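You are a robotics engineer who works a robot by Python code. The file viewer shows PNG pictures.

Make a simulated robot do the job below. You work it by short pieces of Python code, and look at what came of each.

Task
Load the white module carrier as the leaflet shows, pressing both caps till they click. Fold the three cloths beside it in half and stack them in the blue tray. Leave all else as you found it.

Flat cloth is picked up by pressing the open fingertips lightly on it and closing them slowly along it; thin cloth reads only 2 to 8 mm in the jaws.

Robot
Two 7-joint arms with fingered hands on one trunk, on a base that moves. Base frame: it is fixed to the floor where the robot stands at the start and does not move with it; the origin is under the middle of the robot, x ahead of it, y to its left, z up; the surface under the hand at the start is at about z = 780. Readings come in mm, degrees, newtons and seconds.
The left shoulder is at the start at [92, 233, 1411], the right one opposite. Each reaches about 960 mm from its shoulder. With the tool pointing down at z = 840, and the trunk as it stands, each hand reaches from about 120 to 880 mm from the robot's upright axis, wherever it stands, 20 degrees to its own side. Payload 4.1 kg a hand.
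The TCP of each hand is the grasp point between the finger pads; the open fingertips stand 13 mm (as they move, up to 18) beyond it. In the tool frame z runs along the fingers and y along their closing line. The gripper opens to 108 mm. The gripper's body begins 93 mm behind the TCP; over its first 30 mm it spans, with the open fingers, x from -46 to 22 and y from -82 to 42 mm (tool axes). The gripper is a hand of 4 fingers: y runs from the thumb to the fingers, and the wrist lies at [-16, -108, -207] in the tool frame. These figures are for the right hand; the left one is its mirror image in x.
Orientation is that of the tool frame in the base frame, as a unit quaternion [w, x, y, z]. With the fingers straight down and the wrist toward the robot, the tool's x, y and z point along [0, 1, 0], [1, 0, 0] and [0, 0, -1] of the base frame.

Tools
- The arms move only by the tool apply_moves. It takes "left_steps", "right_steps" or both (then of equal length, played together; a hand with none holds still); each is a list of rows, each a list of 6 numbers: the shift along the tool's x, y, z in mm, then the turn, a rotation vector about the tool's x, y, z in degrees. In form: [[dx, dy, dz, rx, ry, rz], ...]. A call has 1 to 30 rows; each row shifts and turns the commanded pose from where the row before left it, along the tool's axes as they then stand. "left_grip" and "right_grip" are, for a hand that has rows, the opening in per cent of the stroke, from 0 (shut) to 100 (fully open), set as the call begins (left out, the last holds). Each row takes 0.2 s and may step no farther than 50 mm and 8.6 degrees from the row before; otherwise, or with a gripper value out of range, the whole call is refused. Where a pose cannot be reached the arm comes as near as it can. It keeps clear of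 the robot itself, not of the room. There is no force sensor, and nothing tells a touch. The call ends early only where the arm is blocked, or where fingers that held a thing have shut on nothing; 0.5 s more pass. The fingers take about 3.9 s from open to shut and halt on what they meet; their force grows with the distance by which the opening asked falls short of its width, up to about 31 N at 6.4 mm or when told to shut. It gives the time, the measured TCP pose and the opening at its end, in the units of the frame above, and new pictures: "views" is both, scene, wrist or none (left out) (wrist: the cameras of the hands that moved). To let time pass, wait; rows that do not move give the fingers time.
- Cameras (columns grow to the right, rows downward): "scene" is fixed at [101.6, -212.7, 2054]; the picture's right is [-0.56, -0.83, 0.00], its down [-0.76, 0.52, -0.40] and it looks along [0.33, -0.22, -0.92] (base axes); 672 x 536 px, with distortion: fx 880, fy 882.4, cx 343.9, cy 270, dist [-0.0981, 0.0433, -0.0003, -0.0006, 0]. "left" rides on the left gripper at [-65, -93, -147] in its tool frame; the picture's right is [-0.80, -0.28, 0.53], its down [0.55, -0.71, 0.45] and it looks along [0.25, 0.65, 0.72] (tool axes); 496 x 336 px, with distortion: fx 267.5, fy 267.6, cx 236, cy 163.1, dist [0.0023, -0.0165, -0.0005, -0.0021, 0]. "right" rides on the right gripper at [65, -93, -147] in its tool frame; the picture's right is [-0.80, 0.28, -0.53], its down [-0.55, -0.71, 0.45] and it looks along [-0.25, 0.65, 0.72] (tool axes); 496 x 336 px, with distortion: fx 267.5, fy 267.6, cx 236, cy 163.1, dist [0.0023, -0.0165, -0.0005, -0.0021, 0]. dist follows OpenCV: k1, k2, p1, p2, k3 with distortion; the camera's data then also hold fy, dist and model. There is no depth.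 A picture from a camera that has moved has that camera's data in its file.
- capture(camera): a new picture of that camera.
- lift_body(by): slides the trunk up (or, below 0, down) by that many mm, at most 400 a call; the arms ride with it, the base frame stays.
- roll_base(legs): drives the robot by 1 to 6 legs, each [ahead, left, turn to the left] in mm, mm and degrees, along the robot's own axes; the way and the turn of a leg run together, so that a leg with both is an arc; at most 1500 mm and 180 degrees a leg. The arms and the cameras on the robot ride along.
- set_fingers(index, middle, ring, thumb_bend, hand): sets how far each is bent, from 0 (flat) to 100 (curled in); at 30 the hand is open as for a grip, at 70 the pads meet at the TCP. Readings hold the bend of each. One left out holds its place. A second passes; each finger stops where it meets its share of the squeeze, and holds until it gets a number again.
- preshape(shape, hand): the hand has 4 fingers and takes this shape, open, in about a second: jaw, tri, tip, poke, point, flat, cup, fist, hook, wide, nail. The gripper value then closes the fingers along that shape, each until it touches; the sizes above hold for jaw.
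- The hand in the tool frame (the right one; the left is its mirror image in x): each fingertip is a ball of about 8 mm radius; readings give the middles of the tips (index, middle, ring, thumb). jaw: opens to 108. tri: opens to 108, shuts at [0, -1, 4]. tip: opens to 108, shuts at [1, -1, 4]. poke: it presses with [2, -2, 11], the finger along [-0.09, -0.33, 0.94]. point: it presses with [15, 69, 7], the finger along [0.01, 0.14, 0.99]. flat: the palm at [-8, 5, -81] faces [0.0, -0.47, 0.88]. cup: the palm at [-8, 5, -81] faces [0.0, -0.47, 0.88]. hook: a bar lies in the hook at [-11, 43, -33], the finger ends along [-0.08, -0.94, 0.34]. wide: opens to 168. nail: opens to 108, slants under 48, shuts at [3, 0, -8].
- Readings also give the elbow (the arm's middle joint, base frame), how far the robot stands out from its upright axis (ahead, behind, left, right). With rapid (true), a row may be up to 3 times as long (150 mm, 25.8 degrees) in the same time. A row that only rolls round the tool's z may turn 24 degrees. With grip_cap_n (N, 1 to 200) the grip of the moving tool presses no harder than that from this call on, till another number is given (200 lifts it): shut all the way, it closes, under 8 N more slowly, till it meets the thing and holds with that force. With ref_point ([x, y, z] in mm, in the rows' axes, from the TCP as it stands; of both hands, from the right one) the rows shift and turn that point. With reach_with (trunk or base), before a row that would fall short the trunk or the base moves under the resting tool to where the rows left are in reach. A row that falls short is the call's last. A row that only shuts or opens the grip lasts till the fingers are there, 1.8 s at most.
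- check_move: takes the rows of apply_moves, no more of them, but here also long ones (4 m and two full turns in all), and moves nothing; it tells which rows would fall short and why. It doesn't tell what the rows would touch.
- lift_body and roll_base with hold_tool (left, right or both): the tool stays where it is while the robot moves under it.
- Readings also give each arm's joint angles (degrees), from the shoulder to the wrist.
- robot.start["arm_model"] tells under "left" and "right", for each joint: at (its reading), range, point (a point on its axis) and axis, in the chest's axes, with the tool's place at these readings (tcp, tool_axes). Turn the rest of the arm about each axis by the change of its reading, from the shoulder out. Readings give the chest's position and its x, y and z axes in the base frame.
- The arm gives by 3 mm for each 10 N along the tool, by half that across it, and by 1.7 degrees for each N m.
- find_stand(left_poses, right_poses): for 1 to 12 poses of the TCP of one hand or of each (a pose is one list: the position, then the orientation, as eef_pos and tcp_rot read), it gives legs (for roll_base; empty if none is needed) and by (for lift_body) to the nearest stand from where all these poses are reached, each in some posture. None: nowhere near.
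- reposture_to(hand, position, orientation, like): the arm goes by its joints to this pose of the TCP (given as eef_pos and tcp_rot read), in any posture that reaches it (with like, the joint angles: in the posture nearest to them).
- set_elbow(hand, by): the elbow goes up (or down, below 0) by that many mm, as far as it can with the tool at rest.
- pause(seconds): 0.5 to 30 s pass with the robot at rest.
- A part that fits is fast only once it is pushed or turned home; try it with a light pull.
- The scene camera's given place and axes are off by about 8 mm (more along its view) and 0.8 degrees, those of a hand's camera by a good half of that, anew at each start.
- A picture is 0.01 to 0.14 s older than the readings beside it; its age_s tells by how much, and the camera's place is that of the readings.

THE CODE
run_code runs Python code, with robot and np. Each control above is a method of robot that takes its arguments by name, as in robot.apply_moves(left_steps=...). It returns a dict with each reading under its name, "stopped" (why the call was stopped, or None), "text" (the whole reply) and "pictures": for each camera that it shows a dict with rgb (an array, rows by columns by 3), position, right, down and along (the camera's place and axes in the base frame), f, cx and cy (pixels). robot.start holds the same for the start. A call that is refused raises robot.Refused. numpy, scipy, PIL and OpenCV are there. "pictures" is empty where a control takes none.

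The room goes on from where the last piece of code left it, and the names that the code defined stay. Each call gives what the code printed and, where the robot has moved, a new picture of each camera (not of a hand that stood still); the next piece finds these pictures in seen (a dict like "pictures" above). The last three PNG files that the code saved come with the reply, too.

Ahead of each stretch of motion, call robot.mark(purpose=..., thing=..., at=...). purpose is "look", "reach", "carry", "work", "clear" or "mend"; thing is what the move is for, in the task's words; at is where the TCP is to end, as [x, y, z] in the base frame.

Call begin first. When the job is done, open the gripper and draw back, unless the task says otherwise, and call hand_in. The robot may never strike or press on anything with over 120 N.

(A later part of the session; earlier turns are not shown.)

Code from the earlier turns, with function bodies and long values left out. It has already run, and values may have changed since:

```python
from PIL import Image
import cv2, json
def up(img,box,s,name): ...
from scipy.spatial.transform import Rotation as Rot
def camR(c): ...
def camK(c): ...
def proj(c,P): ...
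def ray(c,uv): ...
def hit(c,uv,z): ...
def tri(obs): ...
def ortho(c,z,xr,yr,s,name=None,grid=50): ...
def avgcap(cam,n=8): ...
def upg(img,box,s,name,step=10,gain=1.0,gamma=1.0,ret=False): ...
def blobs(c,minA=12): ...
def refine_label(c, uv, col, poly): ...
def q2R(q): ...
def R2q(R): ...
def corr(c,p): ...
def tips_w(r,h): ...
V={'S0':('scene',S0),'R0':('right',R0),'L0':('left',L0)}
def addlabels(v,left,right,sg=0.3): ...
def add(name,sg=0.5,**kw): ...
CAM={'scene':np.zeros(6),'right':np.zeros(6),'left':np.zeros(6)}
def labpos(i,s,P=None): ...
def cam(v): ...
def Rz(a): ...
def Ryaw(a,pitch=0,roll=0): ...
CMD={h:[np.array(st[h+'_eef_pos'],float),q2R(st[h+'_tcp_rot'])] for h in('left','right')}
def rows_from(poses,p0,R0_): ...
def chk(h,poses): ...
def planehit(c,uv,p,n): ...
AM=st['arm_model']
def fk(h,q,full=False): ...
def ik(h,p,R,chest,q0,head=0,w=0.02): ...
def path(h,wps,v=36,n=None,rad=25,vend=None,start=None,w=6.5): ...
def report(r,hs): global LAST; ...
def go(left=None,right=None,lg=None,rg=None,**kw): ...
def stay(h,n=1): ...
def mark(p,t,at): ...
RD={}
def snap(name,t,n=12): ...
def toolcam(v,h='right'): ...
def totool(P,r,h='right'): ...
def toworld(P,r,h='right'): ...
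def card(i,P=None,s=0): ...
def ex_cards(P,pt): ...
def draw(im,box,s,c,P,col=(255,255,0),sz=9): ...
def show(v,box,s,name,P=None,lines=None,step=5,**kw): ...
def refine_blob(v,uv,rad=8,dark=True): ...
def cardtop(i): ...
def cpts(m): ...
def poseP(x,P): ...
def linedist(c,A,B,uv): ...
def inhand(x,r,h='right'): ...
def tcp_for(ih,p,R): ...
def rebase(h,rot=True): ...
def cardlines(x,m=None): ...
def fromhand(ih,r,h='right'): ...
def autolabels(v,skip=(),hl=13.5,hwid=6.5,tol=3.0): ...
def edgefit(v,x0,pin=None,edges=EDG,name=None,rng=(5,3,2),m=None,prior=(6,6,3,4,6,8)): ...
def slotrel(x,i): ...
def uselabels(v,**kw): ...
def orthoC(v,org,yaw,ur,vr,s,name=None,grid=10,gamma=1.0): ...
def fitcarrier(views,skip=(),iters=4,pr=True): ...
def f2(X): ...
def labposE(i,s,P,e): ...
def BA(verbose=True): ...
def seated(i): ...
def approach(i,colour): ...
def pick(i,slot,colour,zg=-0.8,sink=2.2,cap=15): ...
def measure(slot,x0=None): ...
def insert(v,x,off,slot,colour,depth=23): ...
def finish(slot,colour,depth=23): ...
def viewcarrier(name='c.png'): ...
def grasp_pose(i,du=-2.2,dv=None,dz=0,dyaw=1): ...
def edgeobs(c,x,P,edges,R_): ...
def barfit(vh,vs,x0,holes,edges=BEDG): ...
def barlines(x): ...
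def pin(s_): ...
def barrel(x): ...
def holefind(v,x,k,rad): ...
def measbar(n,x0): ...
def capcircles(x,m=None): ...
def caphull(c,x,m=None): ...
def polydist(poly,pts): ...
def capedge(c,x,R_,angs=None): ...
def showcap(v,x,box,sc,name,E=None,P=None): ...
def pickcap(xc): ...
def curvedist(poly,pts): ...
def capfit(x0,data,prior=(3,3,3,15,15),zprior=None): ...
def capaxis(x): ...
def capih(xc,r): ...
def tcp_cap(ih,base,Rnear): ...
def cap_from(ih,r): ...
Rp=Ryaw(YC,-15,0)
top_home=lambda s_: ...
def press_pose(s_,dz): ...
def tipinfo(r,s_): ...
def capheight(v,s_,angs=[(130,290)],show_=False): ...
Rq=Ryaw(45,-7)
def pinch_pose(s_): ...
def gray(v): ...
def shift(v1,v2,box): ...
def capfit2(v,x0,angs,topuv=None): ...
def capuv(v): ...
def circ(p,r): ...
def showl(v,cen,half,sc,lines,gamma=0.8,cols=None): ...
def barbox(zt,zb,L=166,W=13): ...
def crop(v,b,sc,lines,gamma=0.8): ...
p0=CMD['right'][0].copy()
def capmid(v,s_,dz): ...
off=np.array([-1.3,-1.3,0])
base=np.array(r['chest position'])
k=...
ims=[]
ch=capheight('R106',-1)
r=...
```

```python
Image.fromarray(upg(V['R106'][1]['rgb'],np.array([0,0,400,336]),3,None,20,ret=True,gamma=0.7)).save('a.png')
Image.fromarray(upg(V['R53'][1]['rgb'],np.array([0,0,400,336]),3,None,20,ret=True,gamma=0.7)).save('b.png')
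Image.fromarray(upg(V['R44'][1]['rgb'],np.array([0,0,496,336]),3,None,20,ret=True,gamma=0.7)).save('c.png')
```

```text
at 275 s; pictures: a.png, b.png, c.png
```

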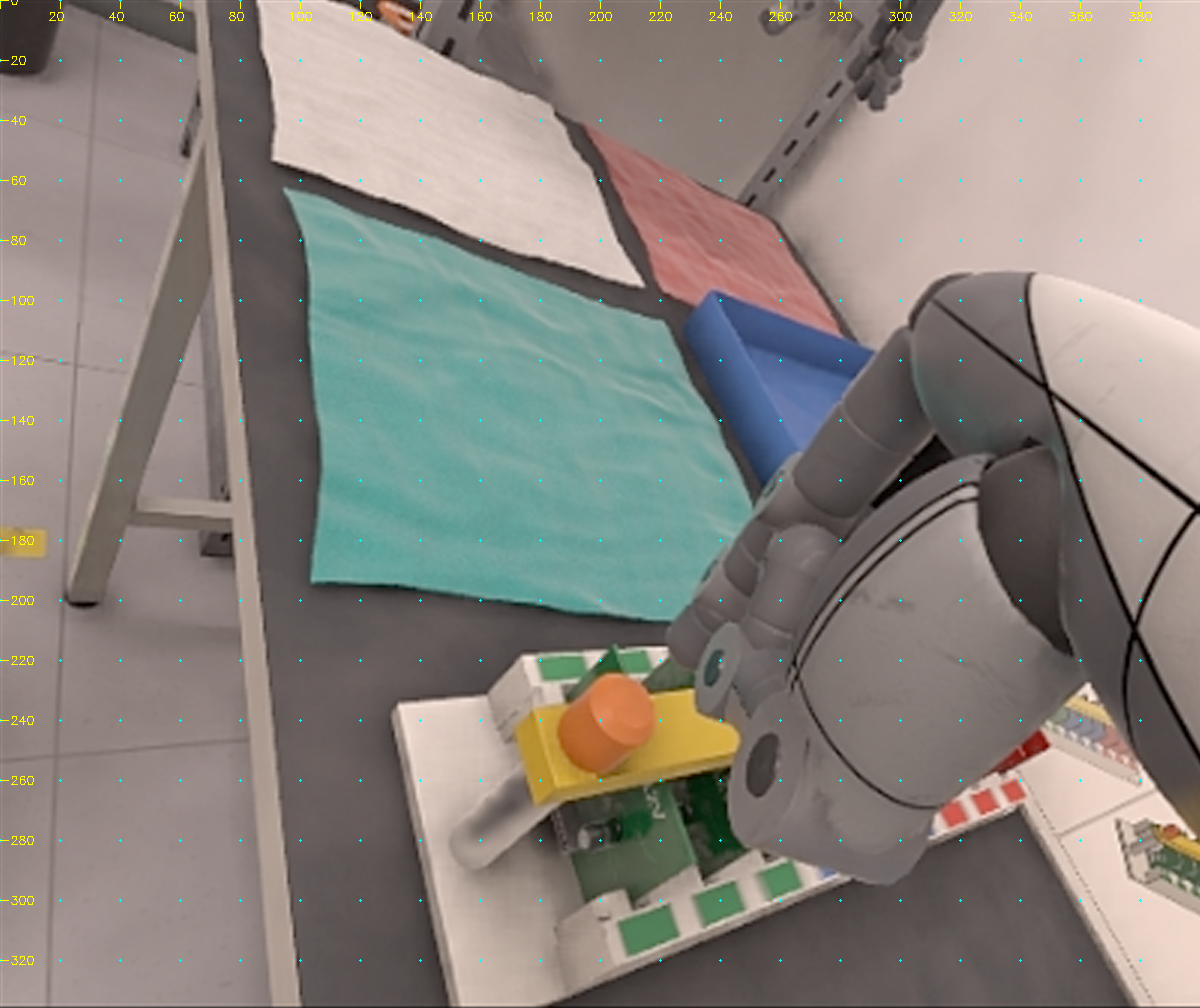

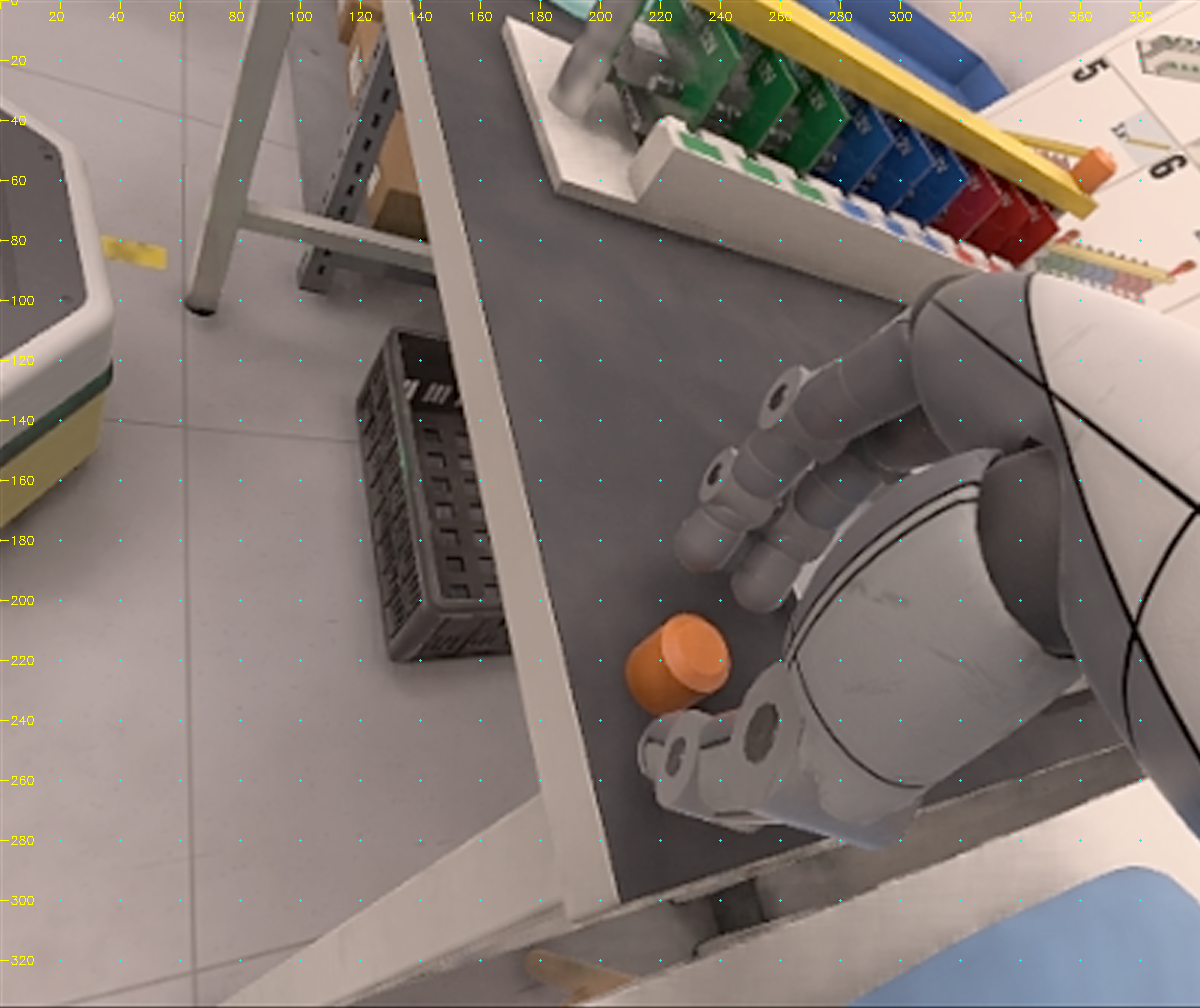

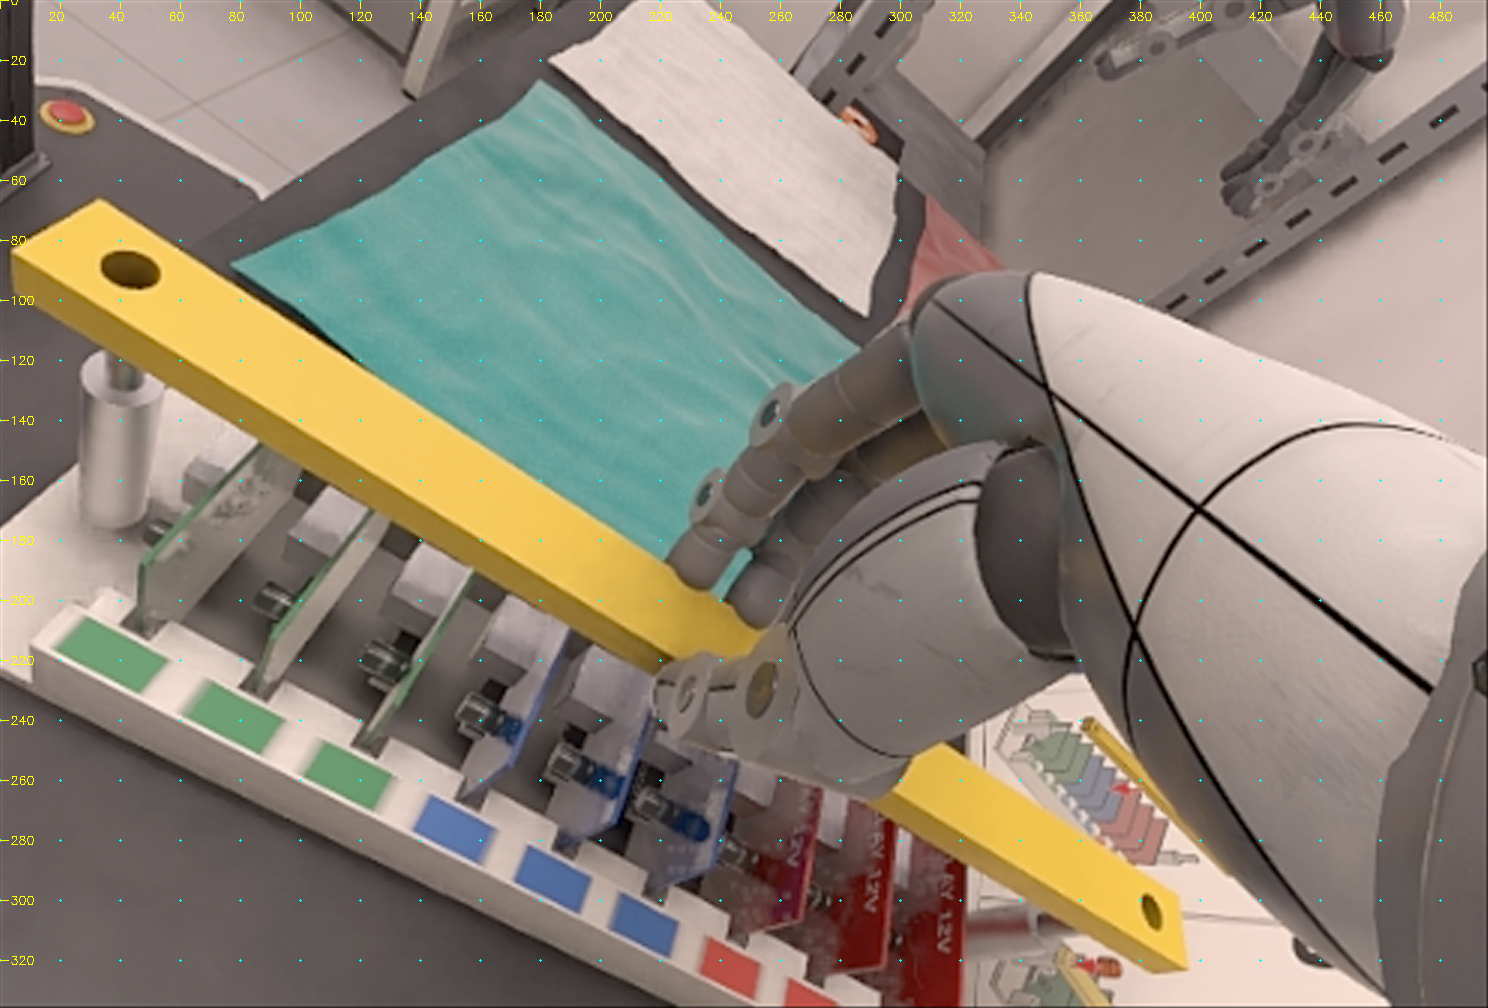

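```python
def vline(obs):
    # vertical line through image points: intersect the rays' ground projections
    A=np.zeros((2,2));b=np.zeros(2)
    for v,uv in obs:
        c=cam(v); d=ray(c,uv)[0][:2]; d=d/np.linalg.norm(d); M=np.eye(2)-np.outer(d,d); A+=M; b+=M@c['position'][:2]
    return np.linalg.solve(A,b)
print('left leg foot',hit(cam('R106'),(28,201),0),hit(cam('R53'),(67,103),0),hit(cam('R44'),(136,32),0))
print('shelf front upright foot',hit(cam('R106'),(71,184),0),hit(cam('R53'),(105,96),0))
print('crate base',hit(cam('R53'),(131,220),0),hit(cam('R53'),(119,134),0),'top@120',hit(cam('R53'),(143,203),120),hit(cam('R53'),(131,110),120))
print('right leg foot',hit(cam('S98'),(466,457),0))
for z in (230,280,330): print('base corner',z,hit(cam('R53'),(37,100),z).round(0),hit(cam('R53'),(25,47),z).round(0),hit(cam('R53'),(0,133),z).round(0))
print('base low',hit(cam('R53'),(32,150),40))
print('back upright',vline([('R106',(252,66)),('R106',(283,25)),('R44',(392,101)),('R44',(480,38))]))
print('front upright',vline([('R106',(148,15)),('R44',(285,21)),('R53',(118,50))]))
Image.fromarray(upg(V['L65'][1]['rgb'],np.array([0,0,496,336]),3,None,20,ret=True,gamma=0.7)).save('a.png')
Image.fromarray(upg(V['R1'][1]['rgb'],np.array([0,0,496,336]),3,None,20,ret=True,gamma=0.7)).save('b.png')
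Image.fromarray(upg(V['R0'][1]['rgb'],np.array([0,0,496,336]),3,None,20,ret=True,gamma=0.7)).save('c.png')
```

```text
left leg foot [409.38 122.86   0.  ] [409.29 128.03   0.  ] [ 88.07 960.66   0.  ]
shelf front upright foot [561.73 183.93   0.  ] [568.59 185.32  -0.  ]
crate base [ 515.85 -412.65    0.  ] [574.8  -26.66   0.  ] top@120 [ 521.74 -402.68  120.  ] [598.07   6.05 120.  ]
right leg foot [ 269.14 -705.43    0.  ]
base corner 230 [266. -75. 230.] [263. 143. 230.] [ 174. -192.  230.]
base corner 280 [ 257. -120.  280.] [254.  83. 280.] [ 171. -229.  280.]
base corner 330 [ 247. -166.  330.] [244.  22. 330.] [ 168. -266.  330.]
base low [ 260.74 -120.03   40.  ]
back upright [926.78 101.77]
front upright [568.57 200.31]
at 275 s; pictures: a.png, b.png, c.png
```

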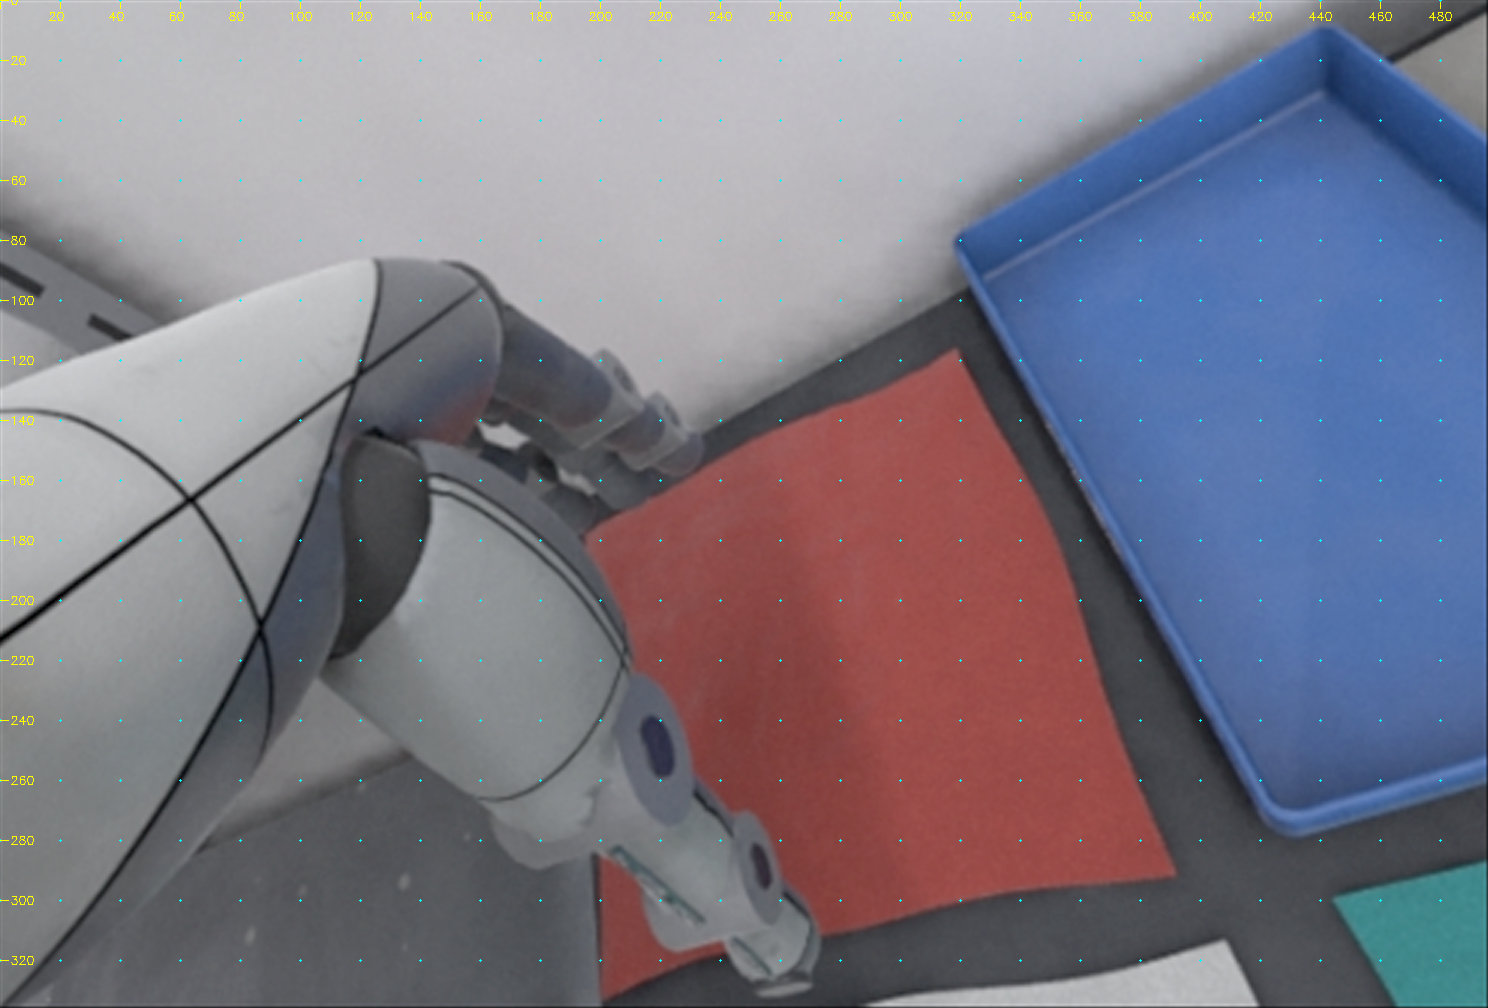

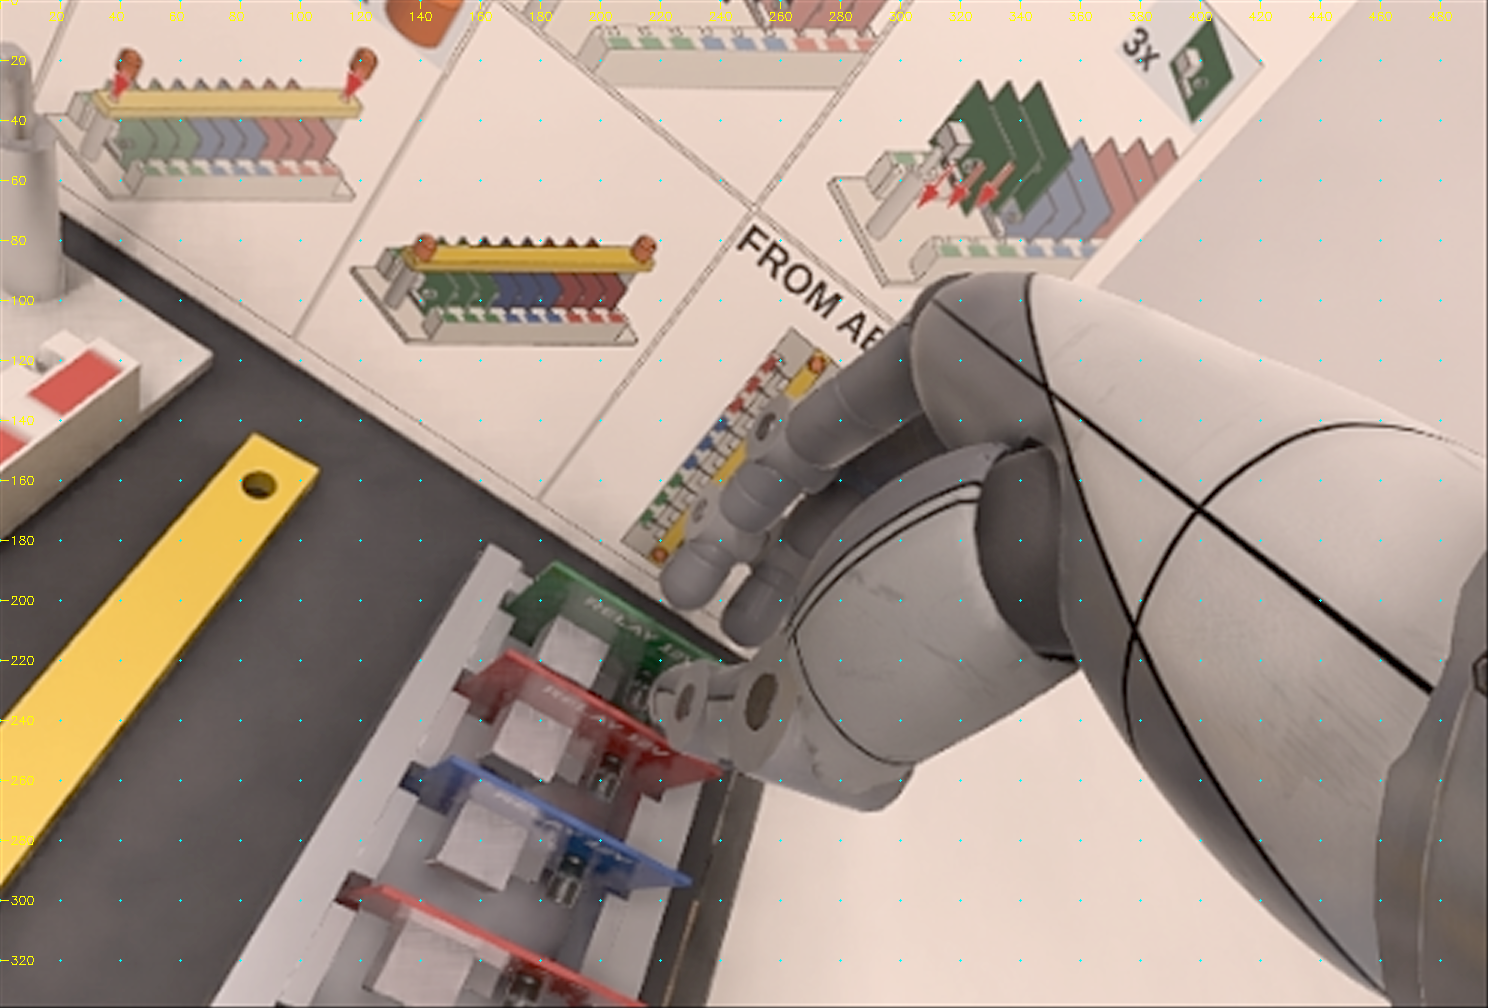

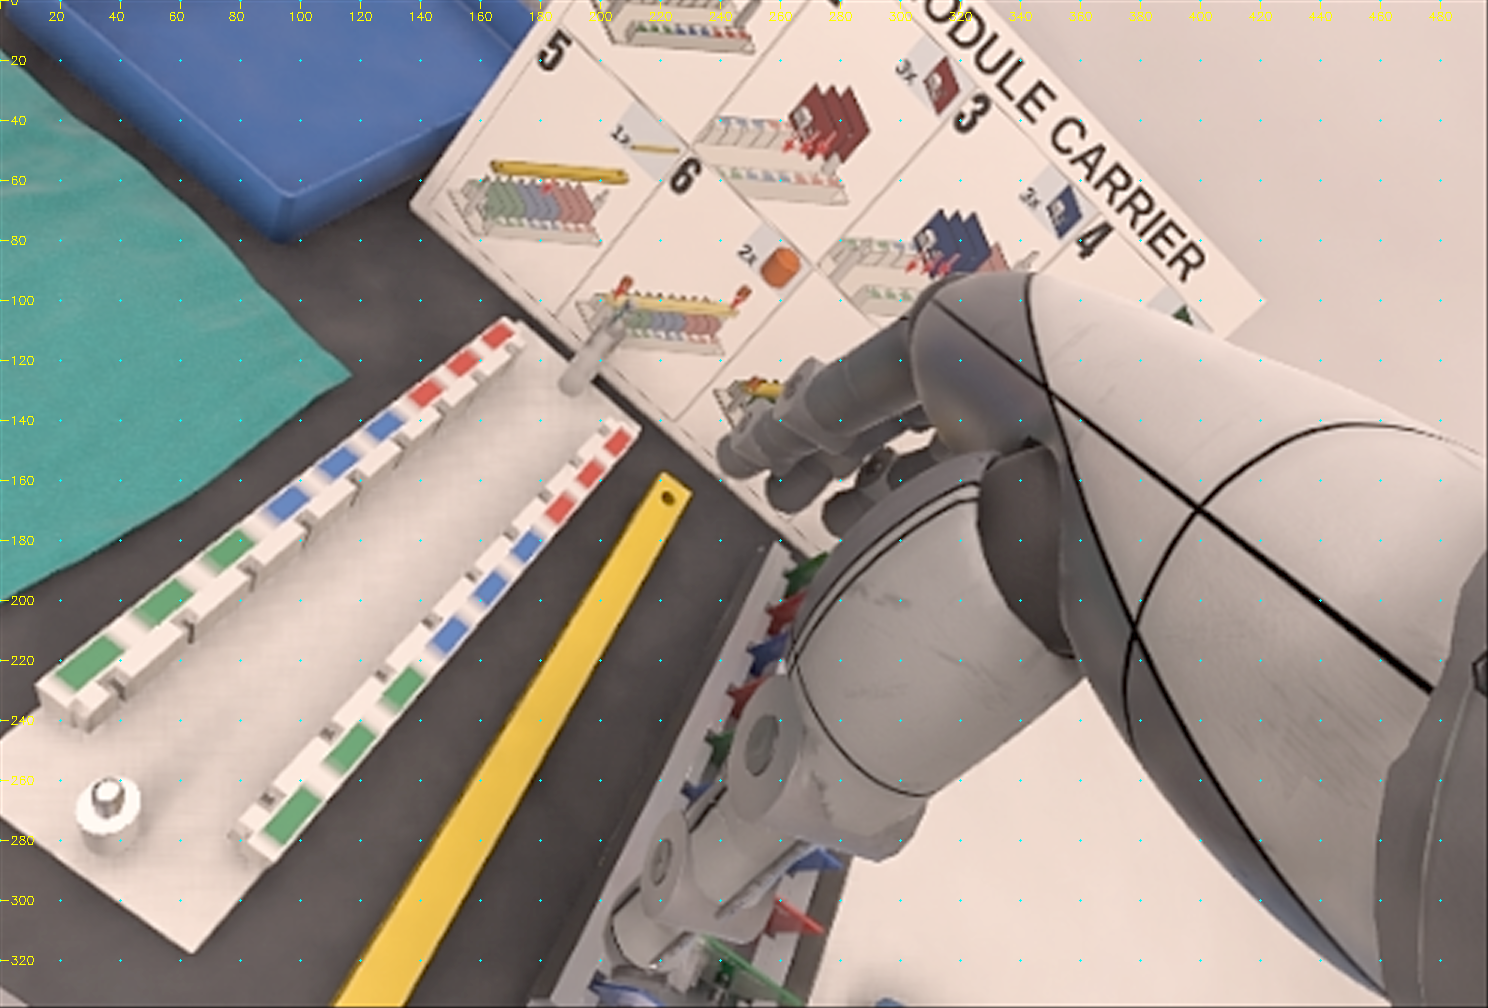

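```python
for h in ('left','right'):
    print(h,np.array(AM[h]['range']).tolist(),AM[h]['at']); print(np.round(AM[h]['point']).tolist()); print(np.round(AM[h]['axis'],2).tolist(),AM[h]['tcp'])
def zat(v,uv,xy):
    c=cam(v); d=ray(c,uv)[0]; t=((np.array(xy)-c['position'][:2])@d[:2])/(d[:2]@d[:2]); return (c['position']+t*d).round(0)
print(zat('R44',(495,28),(927,102)),zat('R106',(310,0),(927,102)),zat('R44',(300,0),(568,195)),zat('L65',(5,92),(927,102)))
print('column',hit(cam('R44'),(15,53),280),hit(cam('R44'),(0,63),280),'estop',hit(cam('R44'),(22,40),290),'edge',hit(cam('R44'),(35,29),280),hit(cam('R44'),(87,64),280))
print(robot.start['text'][:1500])
```

```text
left [[-66.0, 170.0], [-23.0, 147.0], [-147.0, 147.0], [2.0, 144.0], [-164.0, 164.0], [-115.0, 115.0], [-172.0, 172.0]] [92.36, 14.52, -122.72, 85.17, 45.97, -49.59, 122.23]
[[65.0, 169.0, 0.0], [87.0, 236.0, 22.0], [202.0, 230.0, 25.0], [469.0, 194.0, 9.0], [508.0, 126.0, -69.0], [567.0, -54.0, -206.0], [600.0, -54.0, -249.0]]
[[0.0, -0.96, -0.29], [-0.04, -0.29, 0.96], [-1.0, 0.06, -0.03], [0.06, 0.76, -0.64], [-0.07, 0.65, 0.76], [-0.67, 0.53, -0.51], [-0.61, 0.0, 0.8]] [676.3, -71.1, -411.9]
right [[-66.0, 170.0], [-23.0, 147.0], [-147.0, 147.0], [2.0, 144.0], [-164.0, 164.0], [-115.0, 115.0], [-172.0, 172.0]] [-45.51, 105.03, -11.64, 108.38, -44.4, -6.92, 141.2]
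[[65.0, -162.0, 1.0], [50.0, -234.0, 7.0], [47.0, -344.0, 39.0], [56.0, -610.0, 86.0], [117.0, -633.0, -3.0], [267.0, -566.0, -169.0], [300.0, -566.0, -212.0]]
[[-0.0, -0.95, 0.3], [-0.7, 0.21, 0.68], [-0.03, -0.96, 0.27], [0.84, 0.13, 0.53], [0.53, 0.07, -0.85], [0.5, 0.78, 0.38], [0.61, -0.0, -0.8]] [376.3, -550.4, -375.3]
[ 927.  102. 1103.] [ 939.   87. 1043.] [566. 196. 864.] [ 925.  105. 1077.]
column [-44.84 102.83 280.  ] [-47.33  40.94 280.  ] estop [-57.27 156.12 290.  ] edge [-67.72 240.7  280.  ] [117.92 216.11 280.  ]
time_s: 0.0
left_eef_pos: [682.7, -76.2, 972.0]
left_tcp_rot: [-0.001, 0.707, 0.707, 0.0]
left_gripper_width: 107.5
left_shape: jaw
left_bend: [30.0, 30.0, 30.0, 30.0]
left_fingertips: [[-9.4, 61.2, 3.6], [9.8, 61.3, 4.2], [27.4, 61.8, -0.6], [6.7, -60.5, 1.8]]
left_joint angles: [92.4, 14.5, -122.7, 85.2, 46.0, -49.6, 122.2]
left_elbow: [473.0, 191.0, 1397.0]
right_eef_pos: [382.9, -555.7, 1008.1]
right_tcp_rot: [-0.001, 0.707, 0.708, -0.001]
right_gripper_width: 107.9
right_shape: jaw
right_bend: [30.0, 30.0, 30.0, 30.0]
right_fingertips: [[9.3, 60.7, 4.2], [-9.9, 62.0, 3.6], [-27.6, 61.9, -0.1], [-7.6, -61.2, 2.5]]
right_joint angles: [-45.5, 105.0, -11.6, 108.4, -44.4, -6.9, 141.2]
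right_elbow: [61.0, -613.0, 1474.0]
trunk travel left (down, up): [-896.0, 44.0]
robot x, y, heading: [2.2, -3.3, -0.1]
stands out: [760.0, 290.0, 300.0, 700.0]
chest position: [4.6, -3.6, 1389.0]
chest axes: [[1.0, 0.0, -0.0033], [0.0, 1.0, 0.0026], [0.0033, -0.0026, 1.0]]
at 275 s; pictures: none, as the robot has not moved
```

```python
def vl(x,y,z0=700,z1=1200): return np.c_[np.full(30,x),np.full(30,y),np.linspace(z0,z1,30)]
Ls=[vl(927,102),vl(568,195)]
ims=[crop('R44',[260,0,496,130],4,Ls,0.7)[:520,:940],crop('R46',[260,0,496,130],4,Ls,0.7)[:520,:940]]
ims2=[crop('R106',[100,0,336,130],4,Ls,0.7)[:520,:940],crop('L65',[0,40,236,170],4,Ls,0.7)[:520,:940]]
Image.fromarray(np.vstack([np.hstack(ims),np.hstack(ims2)])).save('a.png')
for v in V:
    if V[v][0]=='right':
        c=cam(v); u=proj(c,vl(927,102,800,1400)); ok=(u[:,0]>0)&(u[:,0]<496)&(u[:,1]>0)&(u[:,1]<336)&((vl(927,102,800,1400)-c['position'])@c['along']>0)
        if ok.any(): print(v,c['position'].round(0),vl(927,102,800,1400)[ok][[0,-1],2].round(0),end='; ')
```

```text
R40 [ 351. -678.  958.] [ 800. 1007.]; R41 [ 350. -677.  943.] [800. 986.]; R42 [ 350. -678.  968.] [ 800. 1028.]; R43 [ 383. -582. 1039.] [ 800. 1090.]; R44 [ 383. -579. 1037.] [ 800. 1090.]; R45 [ 383. -579. 1028.] [ 800. 1090.]; R46 [ 383. -579. 1013.] [ 800. 1069.]; R55 [ 189. -508. 1029.] [800. 945.]; R56 [ 192. -506. 1021.] [800. 903.]; R57 [ 192. -505. 1016.] [800. 903.]; R58 [ 182. -507. 1037.] [ 800. 1028.]; R59 [ 179. -511. 1020.] [ 800. 1007.]; R60 [ 180. -511. 1016.] [ 800. 1007.]; R61 [ 179. -511. 1014.] [ 800. 1007.]; R62 [ 181. -510. 1013.] [ 800. 1007.]; R63 [ 181. -510. 1013.] [ 800. 1007.]; R64 [ 180. -510. 1028.] [ 800. 1007.]; R65 [ 180. -510. 1028.] [ 800. 1007.]; R66 [ 487. -550. 1027.] [800. 841.]; R67 [ 486. -550.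 1015.] [800. 841.]; R68 [ 486. -552. 1012.] [800. 841.]; R89 [ 486. -550. 1037.] [800. 862.]; R90 [ 486. -549. 1019.] [800. 841.]; R91 [ 486. -549. 1012.] [800. 841.]; R92 [ 486. -549. 1010.] [800. 841.]; R93 [ 486. -549. 1010.] [800. 841.]; R94 [ 487. -547. 1009.] [800. 841.]; R95 [ 486. -548. 1035.] [800. 862.]; R98 [ 194. -494. 1032.] [800. 883.]; R99 [ 193. -495. 1018.] [800. 883.]; R100 [ 194. -495. 1021.] [800. 883.]; R101 [ 193. -496. 1032.] [800. 883.]; R102 [ 193. -495. 1018.] [800. 883.]; R103 [ 183. -507. 1037.] [ 800. 1028.]; R104 [ 183. -508. 1012.] [ 800. 1007.]; R105 [ 184. -507. 1009.] [ 800. 1007.]; R106 [ 183. -507. 1035.] [ 800. 1028.]; R107 [ 193. -495. 1017.] [800. 862.]; R108 [ 193. -495. 1018.] [800. 862.];
at 275 s; pictures: a.png
```

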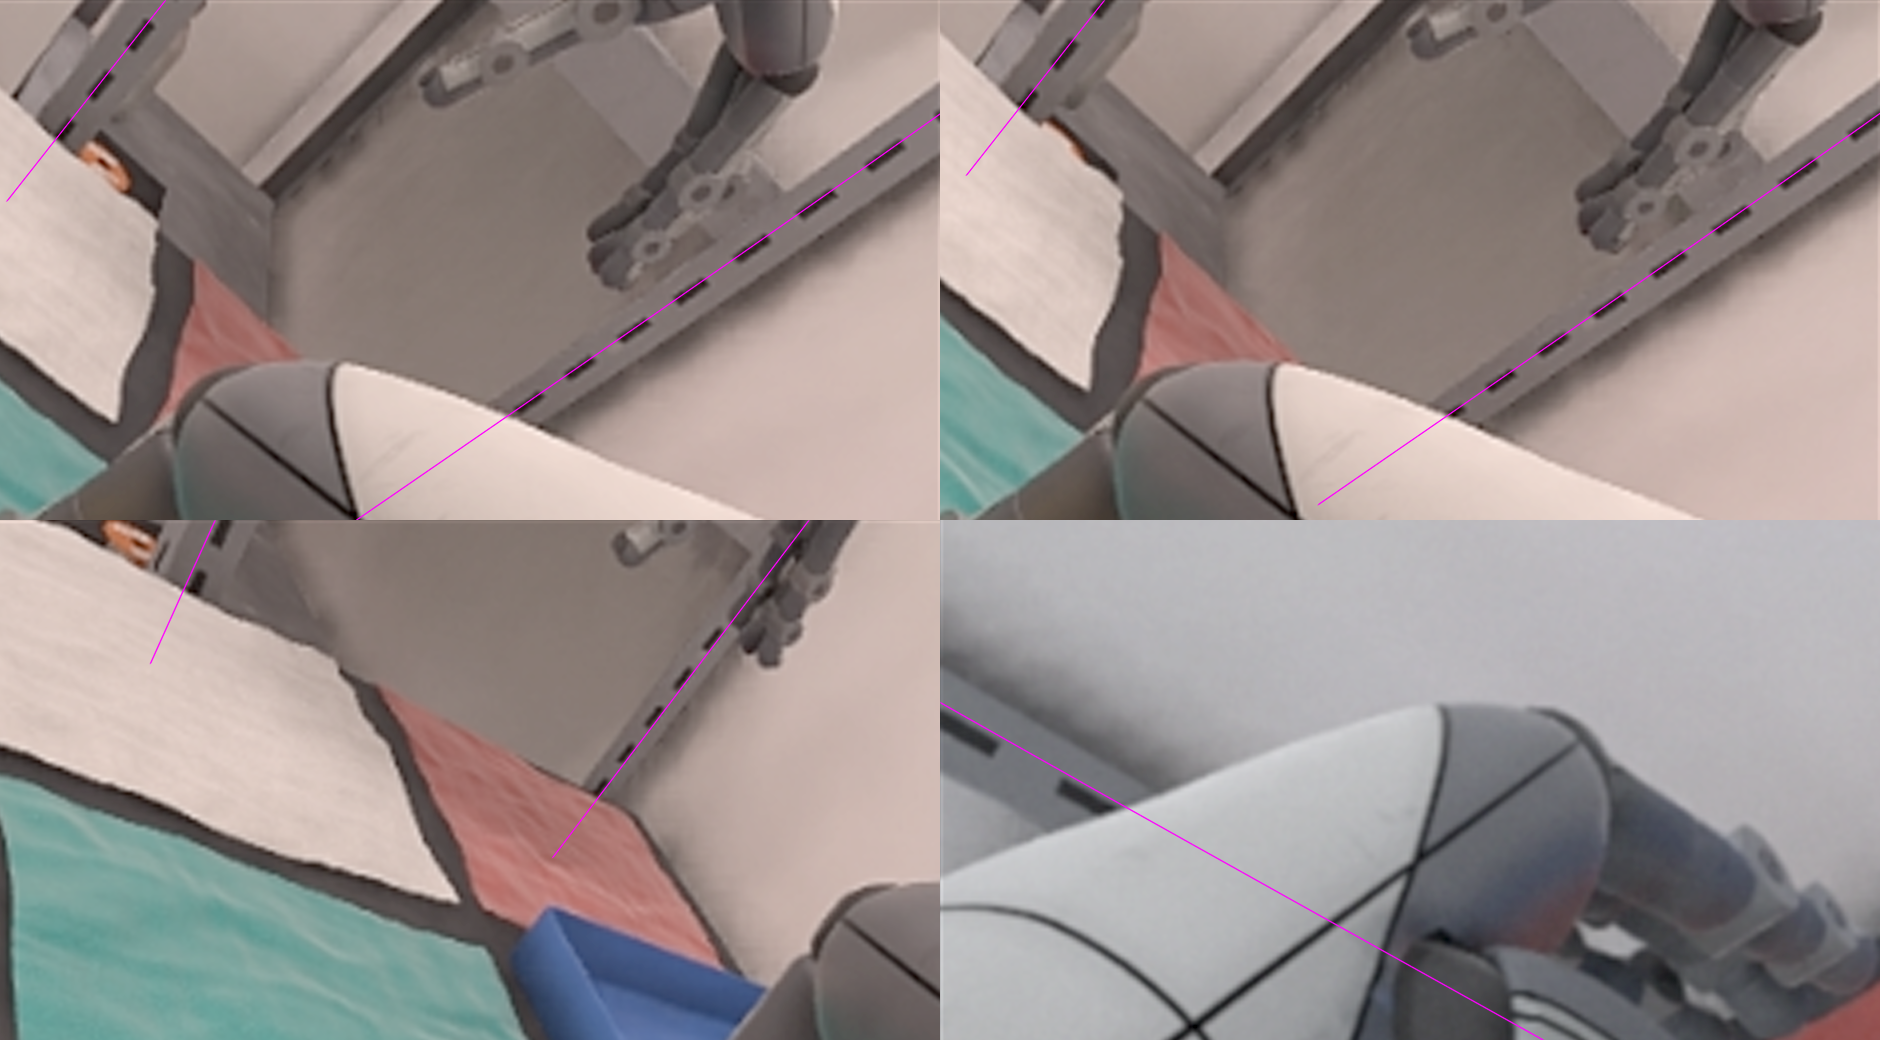

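```python
sl44=[(530,403),(581,366),(635,330),(691,292),(752,250),(817,204),(886,156)]
sl44=[(260+x/4,y/4) for x,y in sl44]
fr44=[(260+x/4,y/4) for x,y in [(65,130),(101,84),(141,33)]]
for xy in [(927,102),(945,125)]:
    z=np.array([zat('R44',u,xy)[2] for u in sl44]); print(xy,z,np.diff(z).mean())
for xy in [(565,185),(568,195)]:
    z=np.array([zat('R44',u,xy)[2] for u in fr44]); print(xy,z,np.diff(z).mean())
sl106=[(100+x/4,(y-520)/4) for x,y in [(600,787),(626,752),(654,716),(682,679),(713,638)]]
slL=[((x-940)/4,40+(y-520)/4) for x,y in [(968,733),(1085,797)]]
print([zat('R106',u,(940,118))[2] for u in sl106],[zat('L65',u,(940,118))[2] for u in slL])
print(vline([('R44',u) for u in sl44]+[('R106',u) for u in sl106]),vline([('R44',u) for u in sl44]+[('L65',u) for u in slL]))
Image.fromarray(np.vstack([crop('R42',[260,0,496,130],5,[vl(927,102),vl(945,125)],0.7),crop('R43',[260,0,496,130],5,[vl(927,102),vl(945,125)],0.7)])).save('a.png')
```

```text
(927, 102) [ 850.  888.  925.  961.  998. 1036. 1073.] 37.166666666666664
(945, 125) [ 844.  883.  921.  959.  997. 1036. 1075.] 38.5
(565, 185) [769. 806. 845.] 38.0
(568, 195) [765. 803. 843.] 39.0
[np.float64(771.0), np.float64(809.0), np.float64(846.0), np.float64(883.0), np.float64(923.0)] [np.float64(1073.0), np.float64(1039.0)]
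[945.13 121.7 ] [941.55 117.24]
at 275 s; pictures: a.png
```

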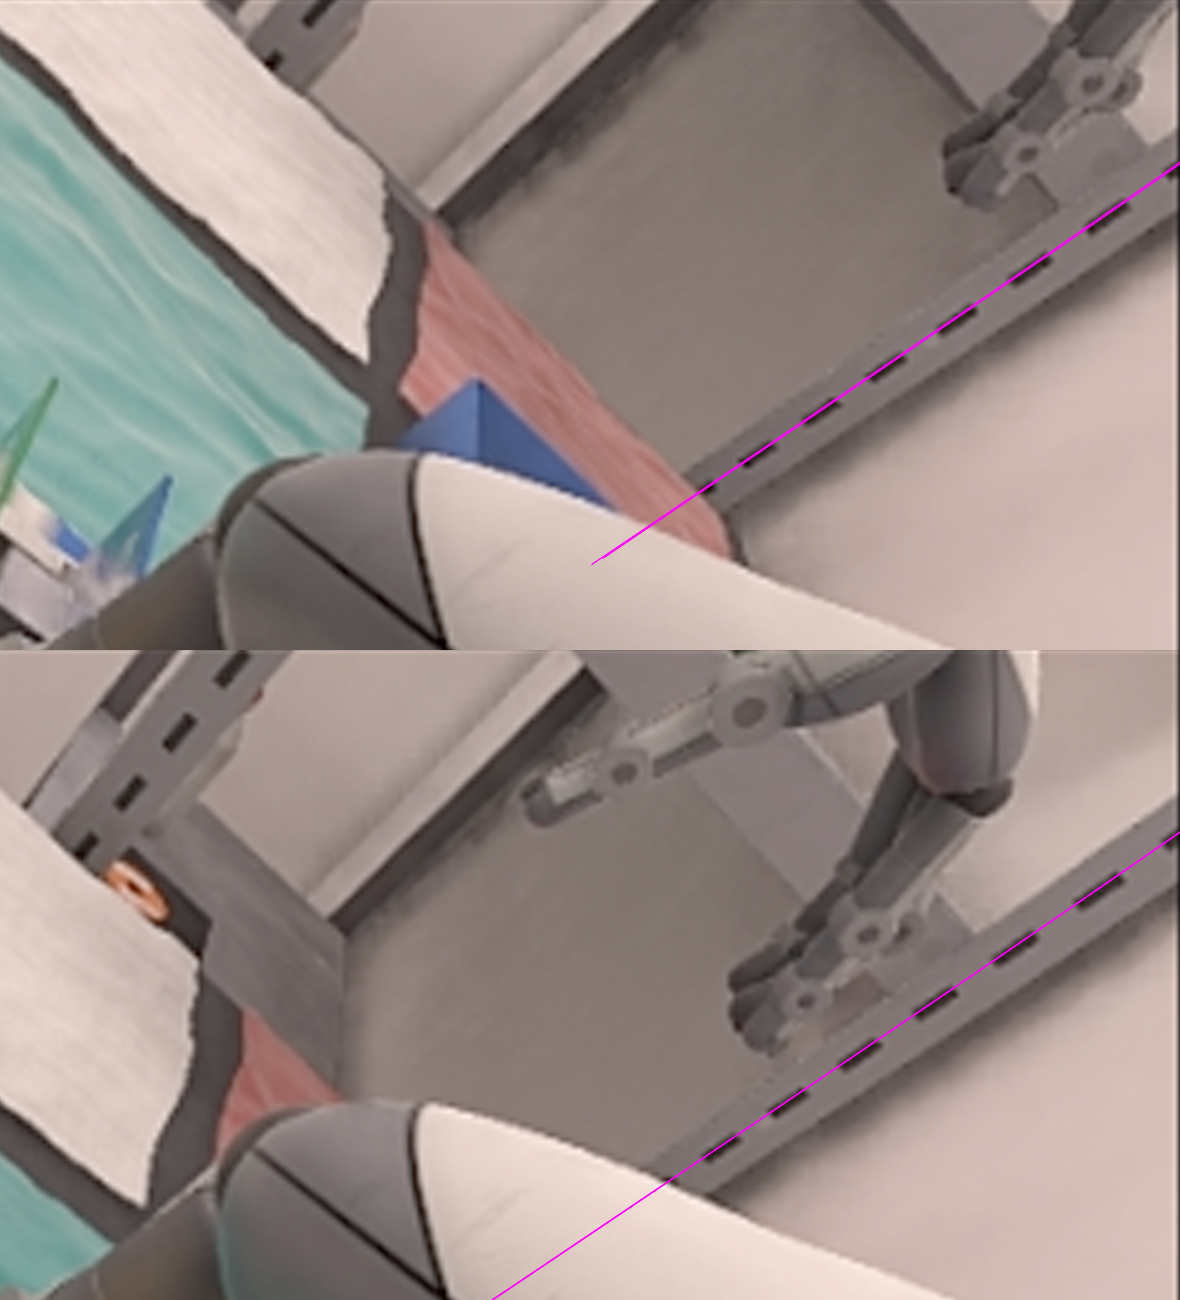

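```python
def armpts(r,h):
    A=np.array(r['chest axes']).T; return fk(h,np.array(r[h+'_joint angles']),True)[2]@A.T+np.array(r['chest position'])
ims=[]
for v in ['S98','S95']:
    r=RD[v]; P=armpts(r,'right'); c=cam(v); print(P.round(0))
    W=np.array(r['right_eef_pos'])+q2R(r['right_tcp_rot'])@[-16,-108,-207]; print('wrist',W)
    im=upg(V[v][1]['rgb'],np.array([260,100,672,536]),2,None,0,ret=True).copy()
    for p in list(P[3:])+[W]:
        u=(proj(c,p[None])[0]-[260,100])*2; d=(p-c['position'])@c['along']
        cv2.circle(im,tuple(int(x) for x in u),3,(255,0,255),-1); cv2.circle(im,tuple(int(x) for x in u),int(50*880/d*2),(0,255,0),1)
    ims.append(im)
Image.fromarray(np.hstack(ims)).save('a.png')
```

```text
[[  69. -166. 1390.]
 [  58. -238. 1393.]
 [  18. -340. 1357.]
 [ -50. -580. 1255.]
 [  26. -604. 1178.]
 [ 237. -563. 1087.]
 [ 264. -536. 1047.]
 [ 320. -457.  895.]]
wrist [ 240.27 -564.98 1084.2 ]
[[  71. -166. 1389.]
 [  79. -239. 1391.]
 [ 112. -329. 1328.]
 [ 219. -529. 1181.]
 [ 297. -584. 1127.]
 [ 524. -622. 1088.]
 [ 555. -592. 1054.]
 [ 624. -499.  916.]]
wrist [ 528.4  -625.21 1085.17]
at 275 s; pictures: a.png
```

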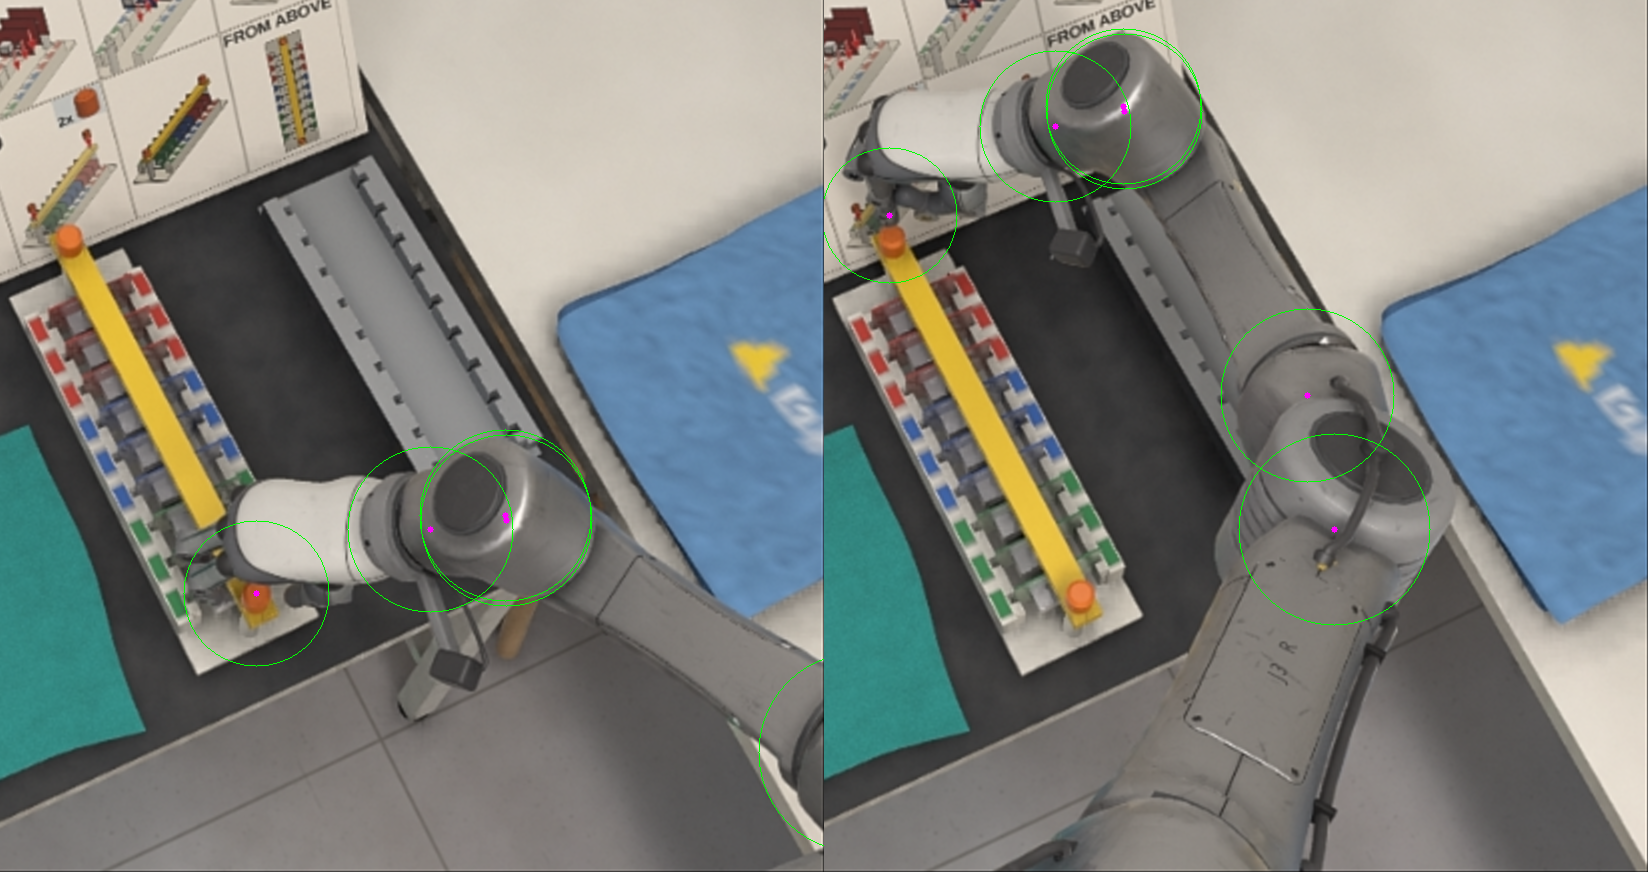

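```python
TY=-9.3
TR=dict(NL=np.array([624,-165.]),NR=np.array([599,-336.]),FR=np.array([877,-380.]),FL=np.array([906,-210.]))
CL={'teal':(np.array([337,-232.]),np.array([582,-288.])),'white':(np.array([378,32.]),np.array([628,-2.])),'red':(np.array([655,-8.]),np.array([906,-57.]))}
def unit(v): v=np.asarray(v,float); return v/np.linalg.norm(v)
def hands(mid,yaw,z,half=80,lean=0,rollL=0,rollR=0):
    """mid: xy between the hands, yaw: direction near->far; lean>0: hand bodies lean to the right; roll>0: lean toward the robot"""
    u=np.array([np.cos(np.radians(yaw)),np.sin(np.radians(yaw)),0]); w=np.array([-u[1],u[0],0]); m=np.r_[mid[:2],z]
    Rl=Rot.from_rotvec(u*np.radians(lean)).as_matrix()
    RL=Rl@Rot.from_rotvec(-w*np.radians(rollL)).as_matrix()@Ryaw(yaw-90,-1.3); RR=Rl@Rot.from_rotvec(-w*np.radians(rollR)).as_matrix()@Ryaw(yaw+90,-1.3)
    return (m+half*u,RL),(m-half*u,RR)
PS={}
for n,(a,b) in CL.items():
    PS[n]=hands((a+b)/2,np.degrees(np.arctan2(*(b-a)[::-1])),794,rollL=4)
tc=sum(TR.values())/4; tw=Rz(TY)[:2,1]; tu=Rz(TY)[:2,0]
PS['tray_end']=hands(tc-35*tw,TY,800,rollL=4); PS['tray_hi']=hands(tc+100*tw,TY,930,rollL=4)
WL=np.array([16,-108,-207.]); WR=np.array([-16,-108,-207.])
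for n,(L,R_) in PS.items(): print(n,L[0].round(0),R_[0].round(0),'wrists',(L[0]+L[1]@WL).round(0),(R_[0]+R_[1]@WR).round(0))
q0L=np.array([40,40,-60,60,45,40,0.]); q0R=np.array([20,50,-30,60,-50,55,80.])
def sh(bx,by,hd,cz,s): return np.r_[bx,by,cz]+Rz(hd)@[80,s*236,10]
best=[]
for hd in (-20,-10,0,10):
  for bx in (80,120,160,200):
    for by in (-100,-150,-200,-250,-300):
      for cz in (1150,1250):
        dl=[np.linalg.norm(L[0]+L[1]@WL-sh(bx,by,hd,cz,1)) for L,R_ in PS.values()]; dr=[np.linalg.norm(R_[0]+R_[1]@WR-sh(bx,by,hd,cz,-1)) for L,R_ in PS.values()]
        best.append((max(dl+dr),min(dl+dr),hd,bx,by,cz))
for b in sorted(best)[:400]:
    if b[0]<690 and b[1]>290 and b[3]<=160: print(np.round(b))
```

```text
teal [ 537. -278.  794.] [ 382. -242.  794.] wrists [ 564. -168.  999.] [ 372. -356.  998.]
white [582.   4. 794.] [424.  26. 794.] wrists [599. 116. 999.] [424. -88. 998.]
red [859. -48. 794.] [702. -17. 794.] wrists [882.  62. 999.] [ 696. -131.  998.]
tray_end [ 825. -320.  800.] [ 667. -294.  800.] wrists [ 845. -209. 1005.] [ 664. -408. 1004.]
tray_hi [ 847. -187.  930.] [ 689. -161.  930.] wrists [ 866.  -76. 1135.] [ 686. -275. 1134.]
[ 659.  343.  -20.  160. -150. 1250.]
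[ 660.  327.  -10.  160. -200. 1250.]
[ 661.  307.  -20.  120. -150. 1150.]
[ 661.  340.  -20.  160. -100. 1250.]
[ 663.  304.  -20.  120. -100. 1150.]
[ 669.  305.  -10.  160. -300. 1150.]
[ 670.  303.  -10.  120. -250. 1150.]
[ 671.  344.  -10.  160. -250. 1250.]
[ 675.  307.  -20.  160. -250. 1150.]
[ 679.  317.  -10.  160. -150. 1250.]
[ 680.  353.  -20.  160. -200. 1250.]
[ 682.  318.  -20.  120. -200. 1150.]
at 275 s; pictures: none, as the robot has not moved
```

```python
ims=[]
for v,b in [('R44',[200,0,330,90]),('R42',[210,0,340,90]),('R106',[80,0,210,90]),('R55',[90,0,220,90])]:
    im=upg(V[v][1]['rgb'],np.array(b),6,None,10,ret=True,gamma=0.8); ims.append(im)
Image.fromarray(np.vstack([np.hstack(ims[:2]),np.hstack(ims[2:])])).save('a.png')
r=robot.check_move(left_steps=[[0,0,0,0,0,-90]]); print({k:r[k] for k in r if k!='pictures'})
```

```text
{'stopped': None, 'text': 'left hand would fall short: row 1 (row 1: the arm is stretched; short by 0.0 mm and 11.0 degrees; the last pose is in reach with the trunk moved by -100.0 mm; with reach_with the robot looks for a place from which the rows are in reach)\nleft fingertips at the last pose, as now bent (base frame): [[690.0, -14.0, 969.0], [671.0, -13.0, 969.0], [653.0, -13.0, 973.0], [674.0, -136.0, 971.0]]', 'left hand would fall short': 'row 1 (row 1: the arm is stretched; short by 0.0 mm and 11.0 degrees; the last pose is in reach with the trunk moved by -100.0 mm; with reach_with the robot looks for a place from which the rows are in reach)', 'left fingertips at the last pose, as now bent (base frame)': [[690.0, -14.0, 969.0], [671.0, -13.0, 969.0], [653.0, -13.0, 973.0], [674.0, -136.0, 971.0]]}
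at 275 s; pictures: scene, a.png
```

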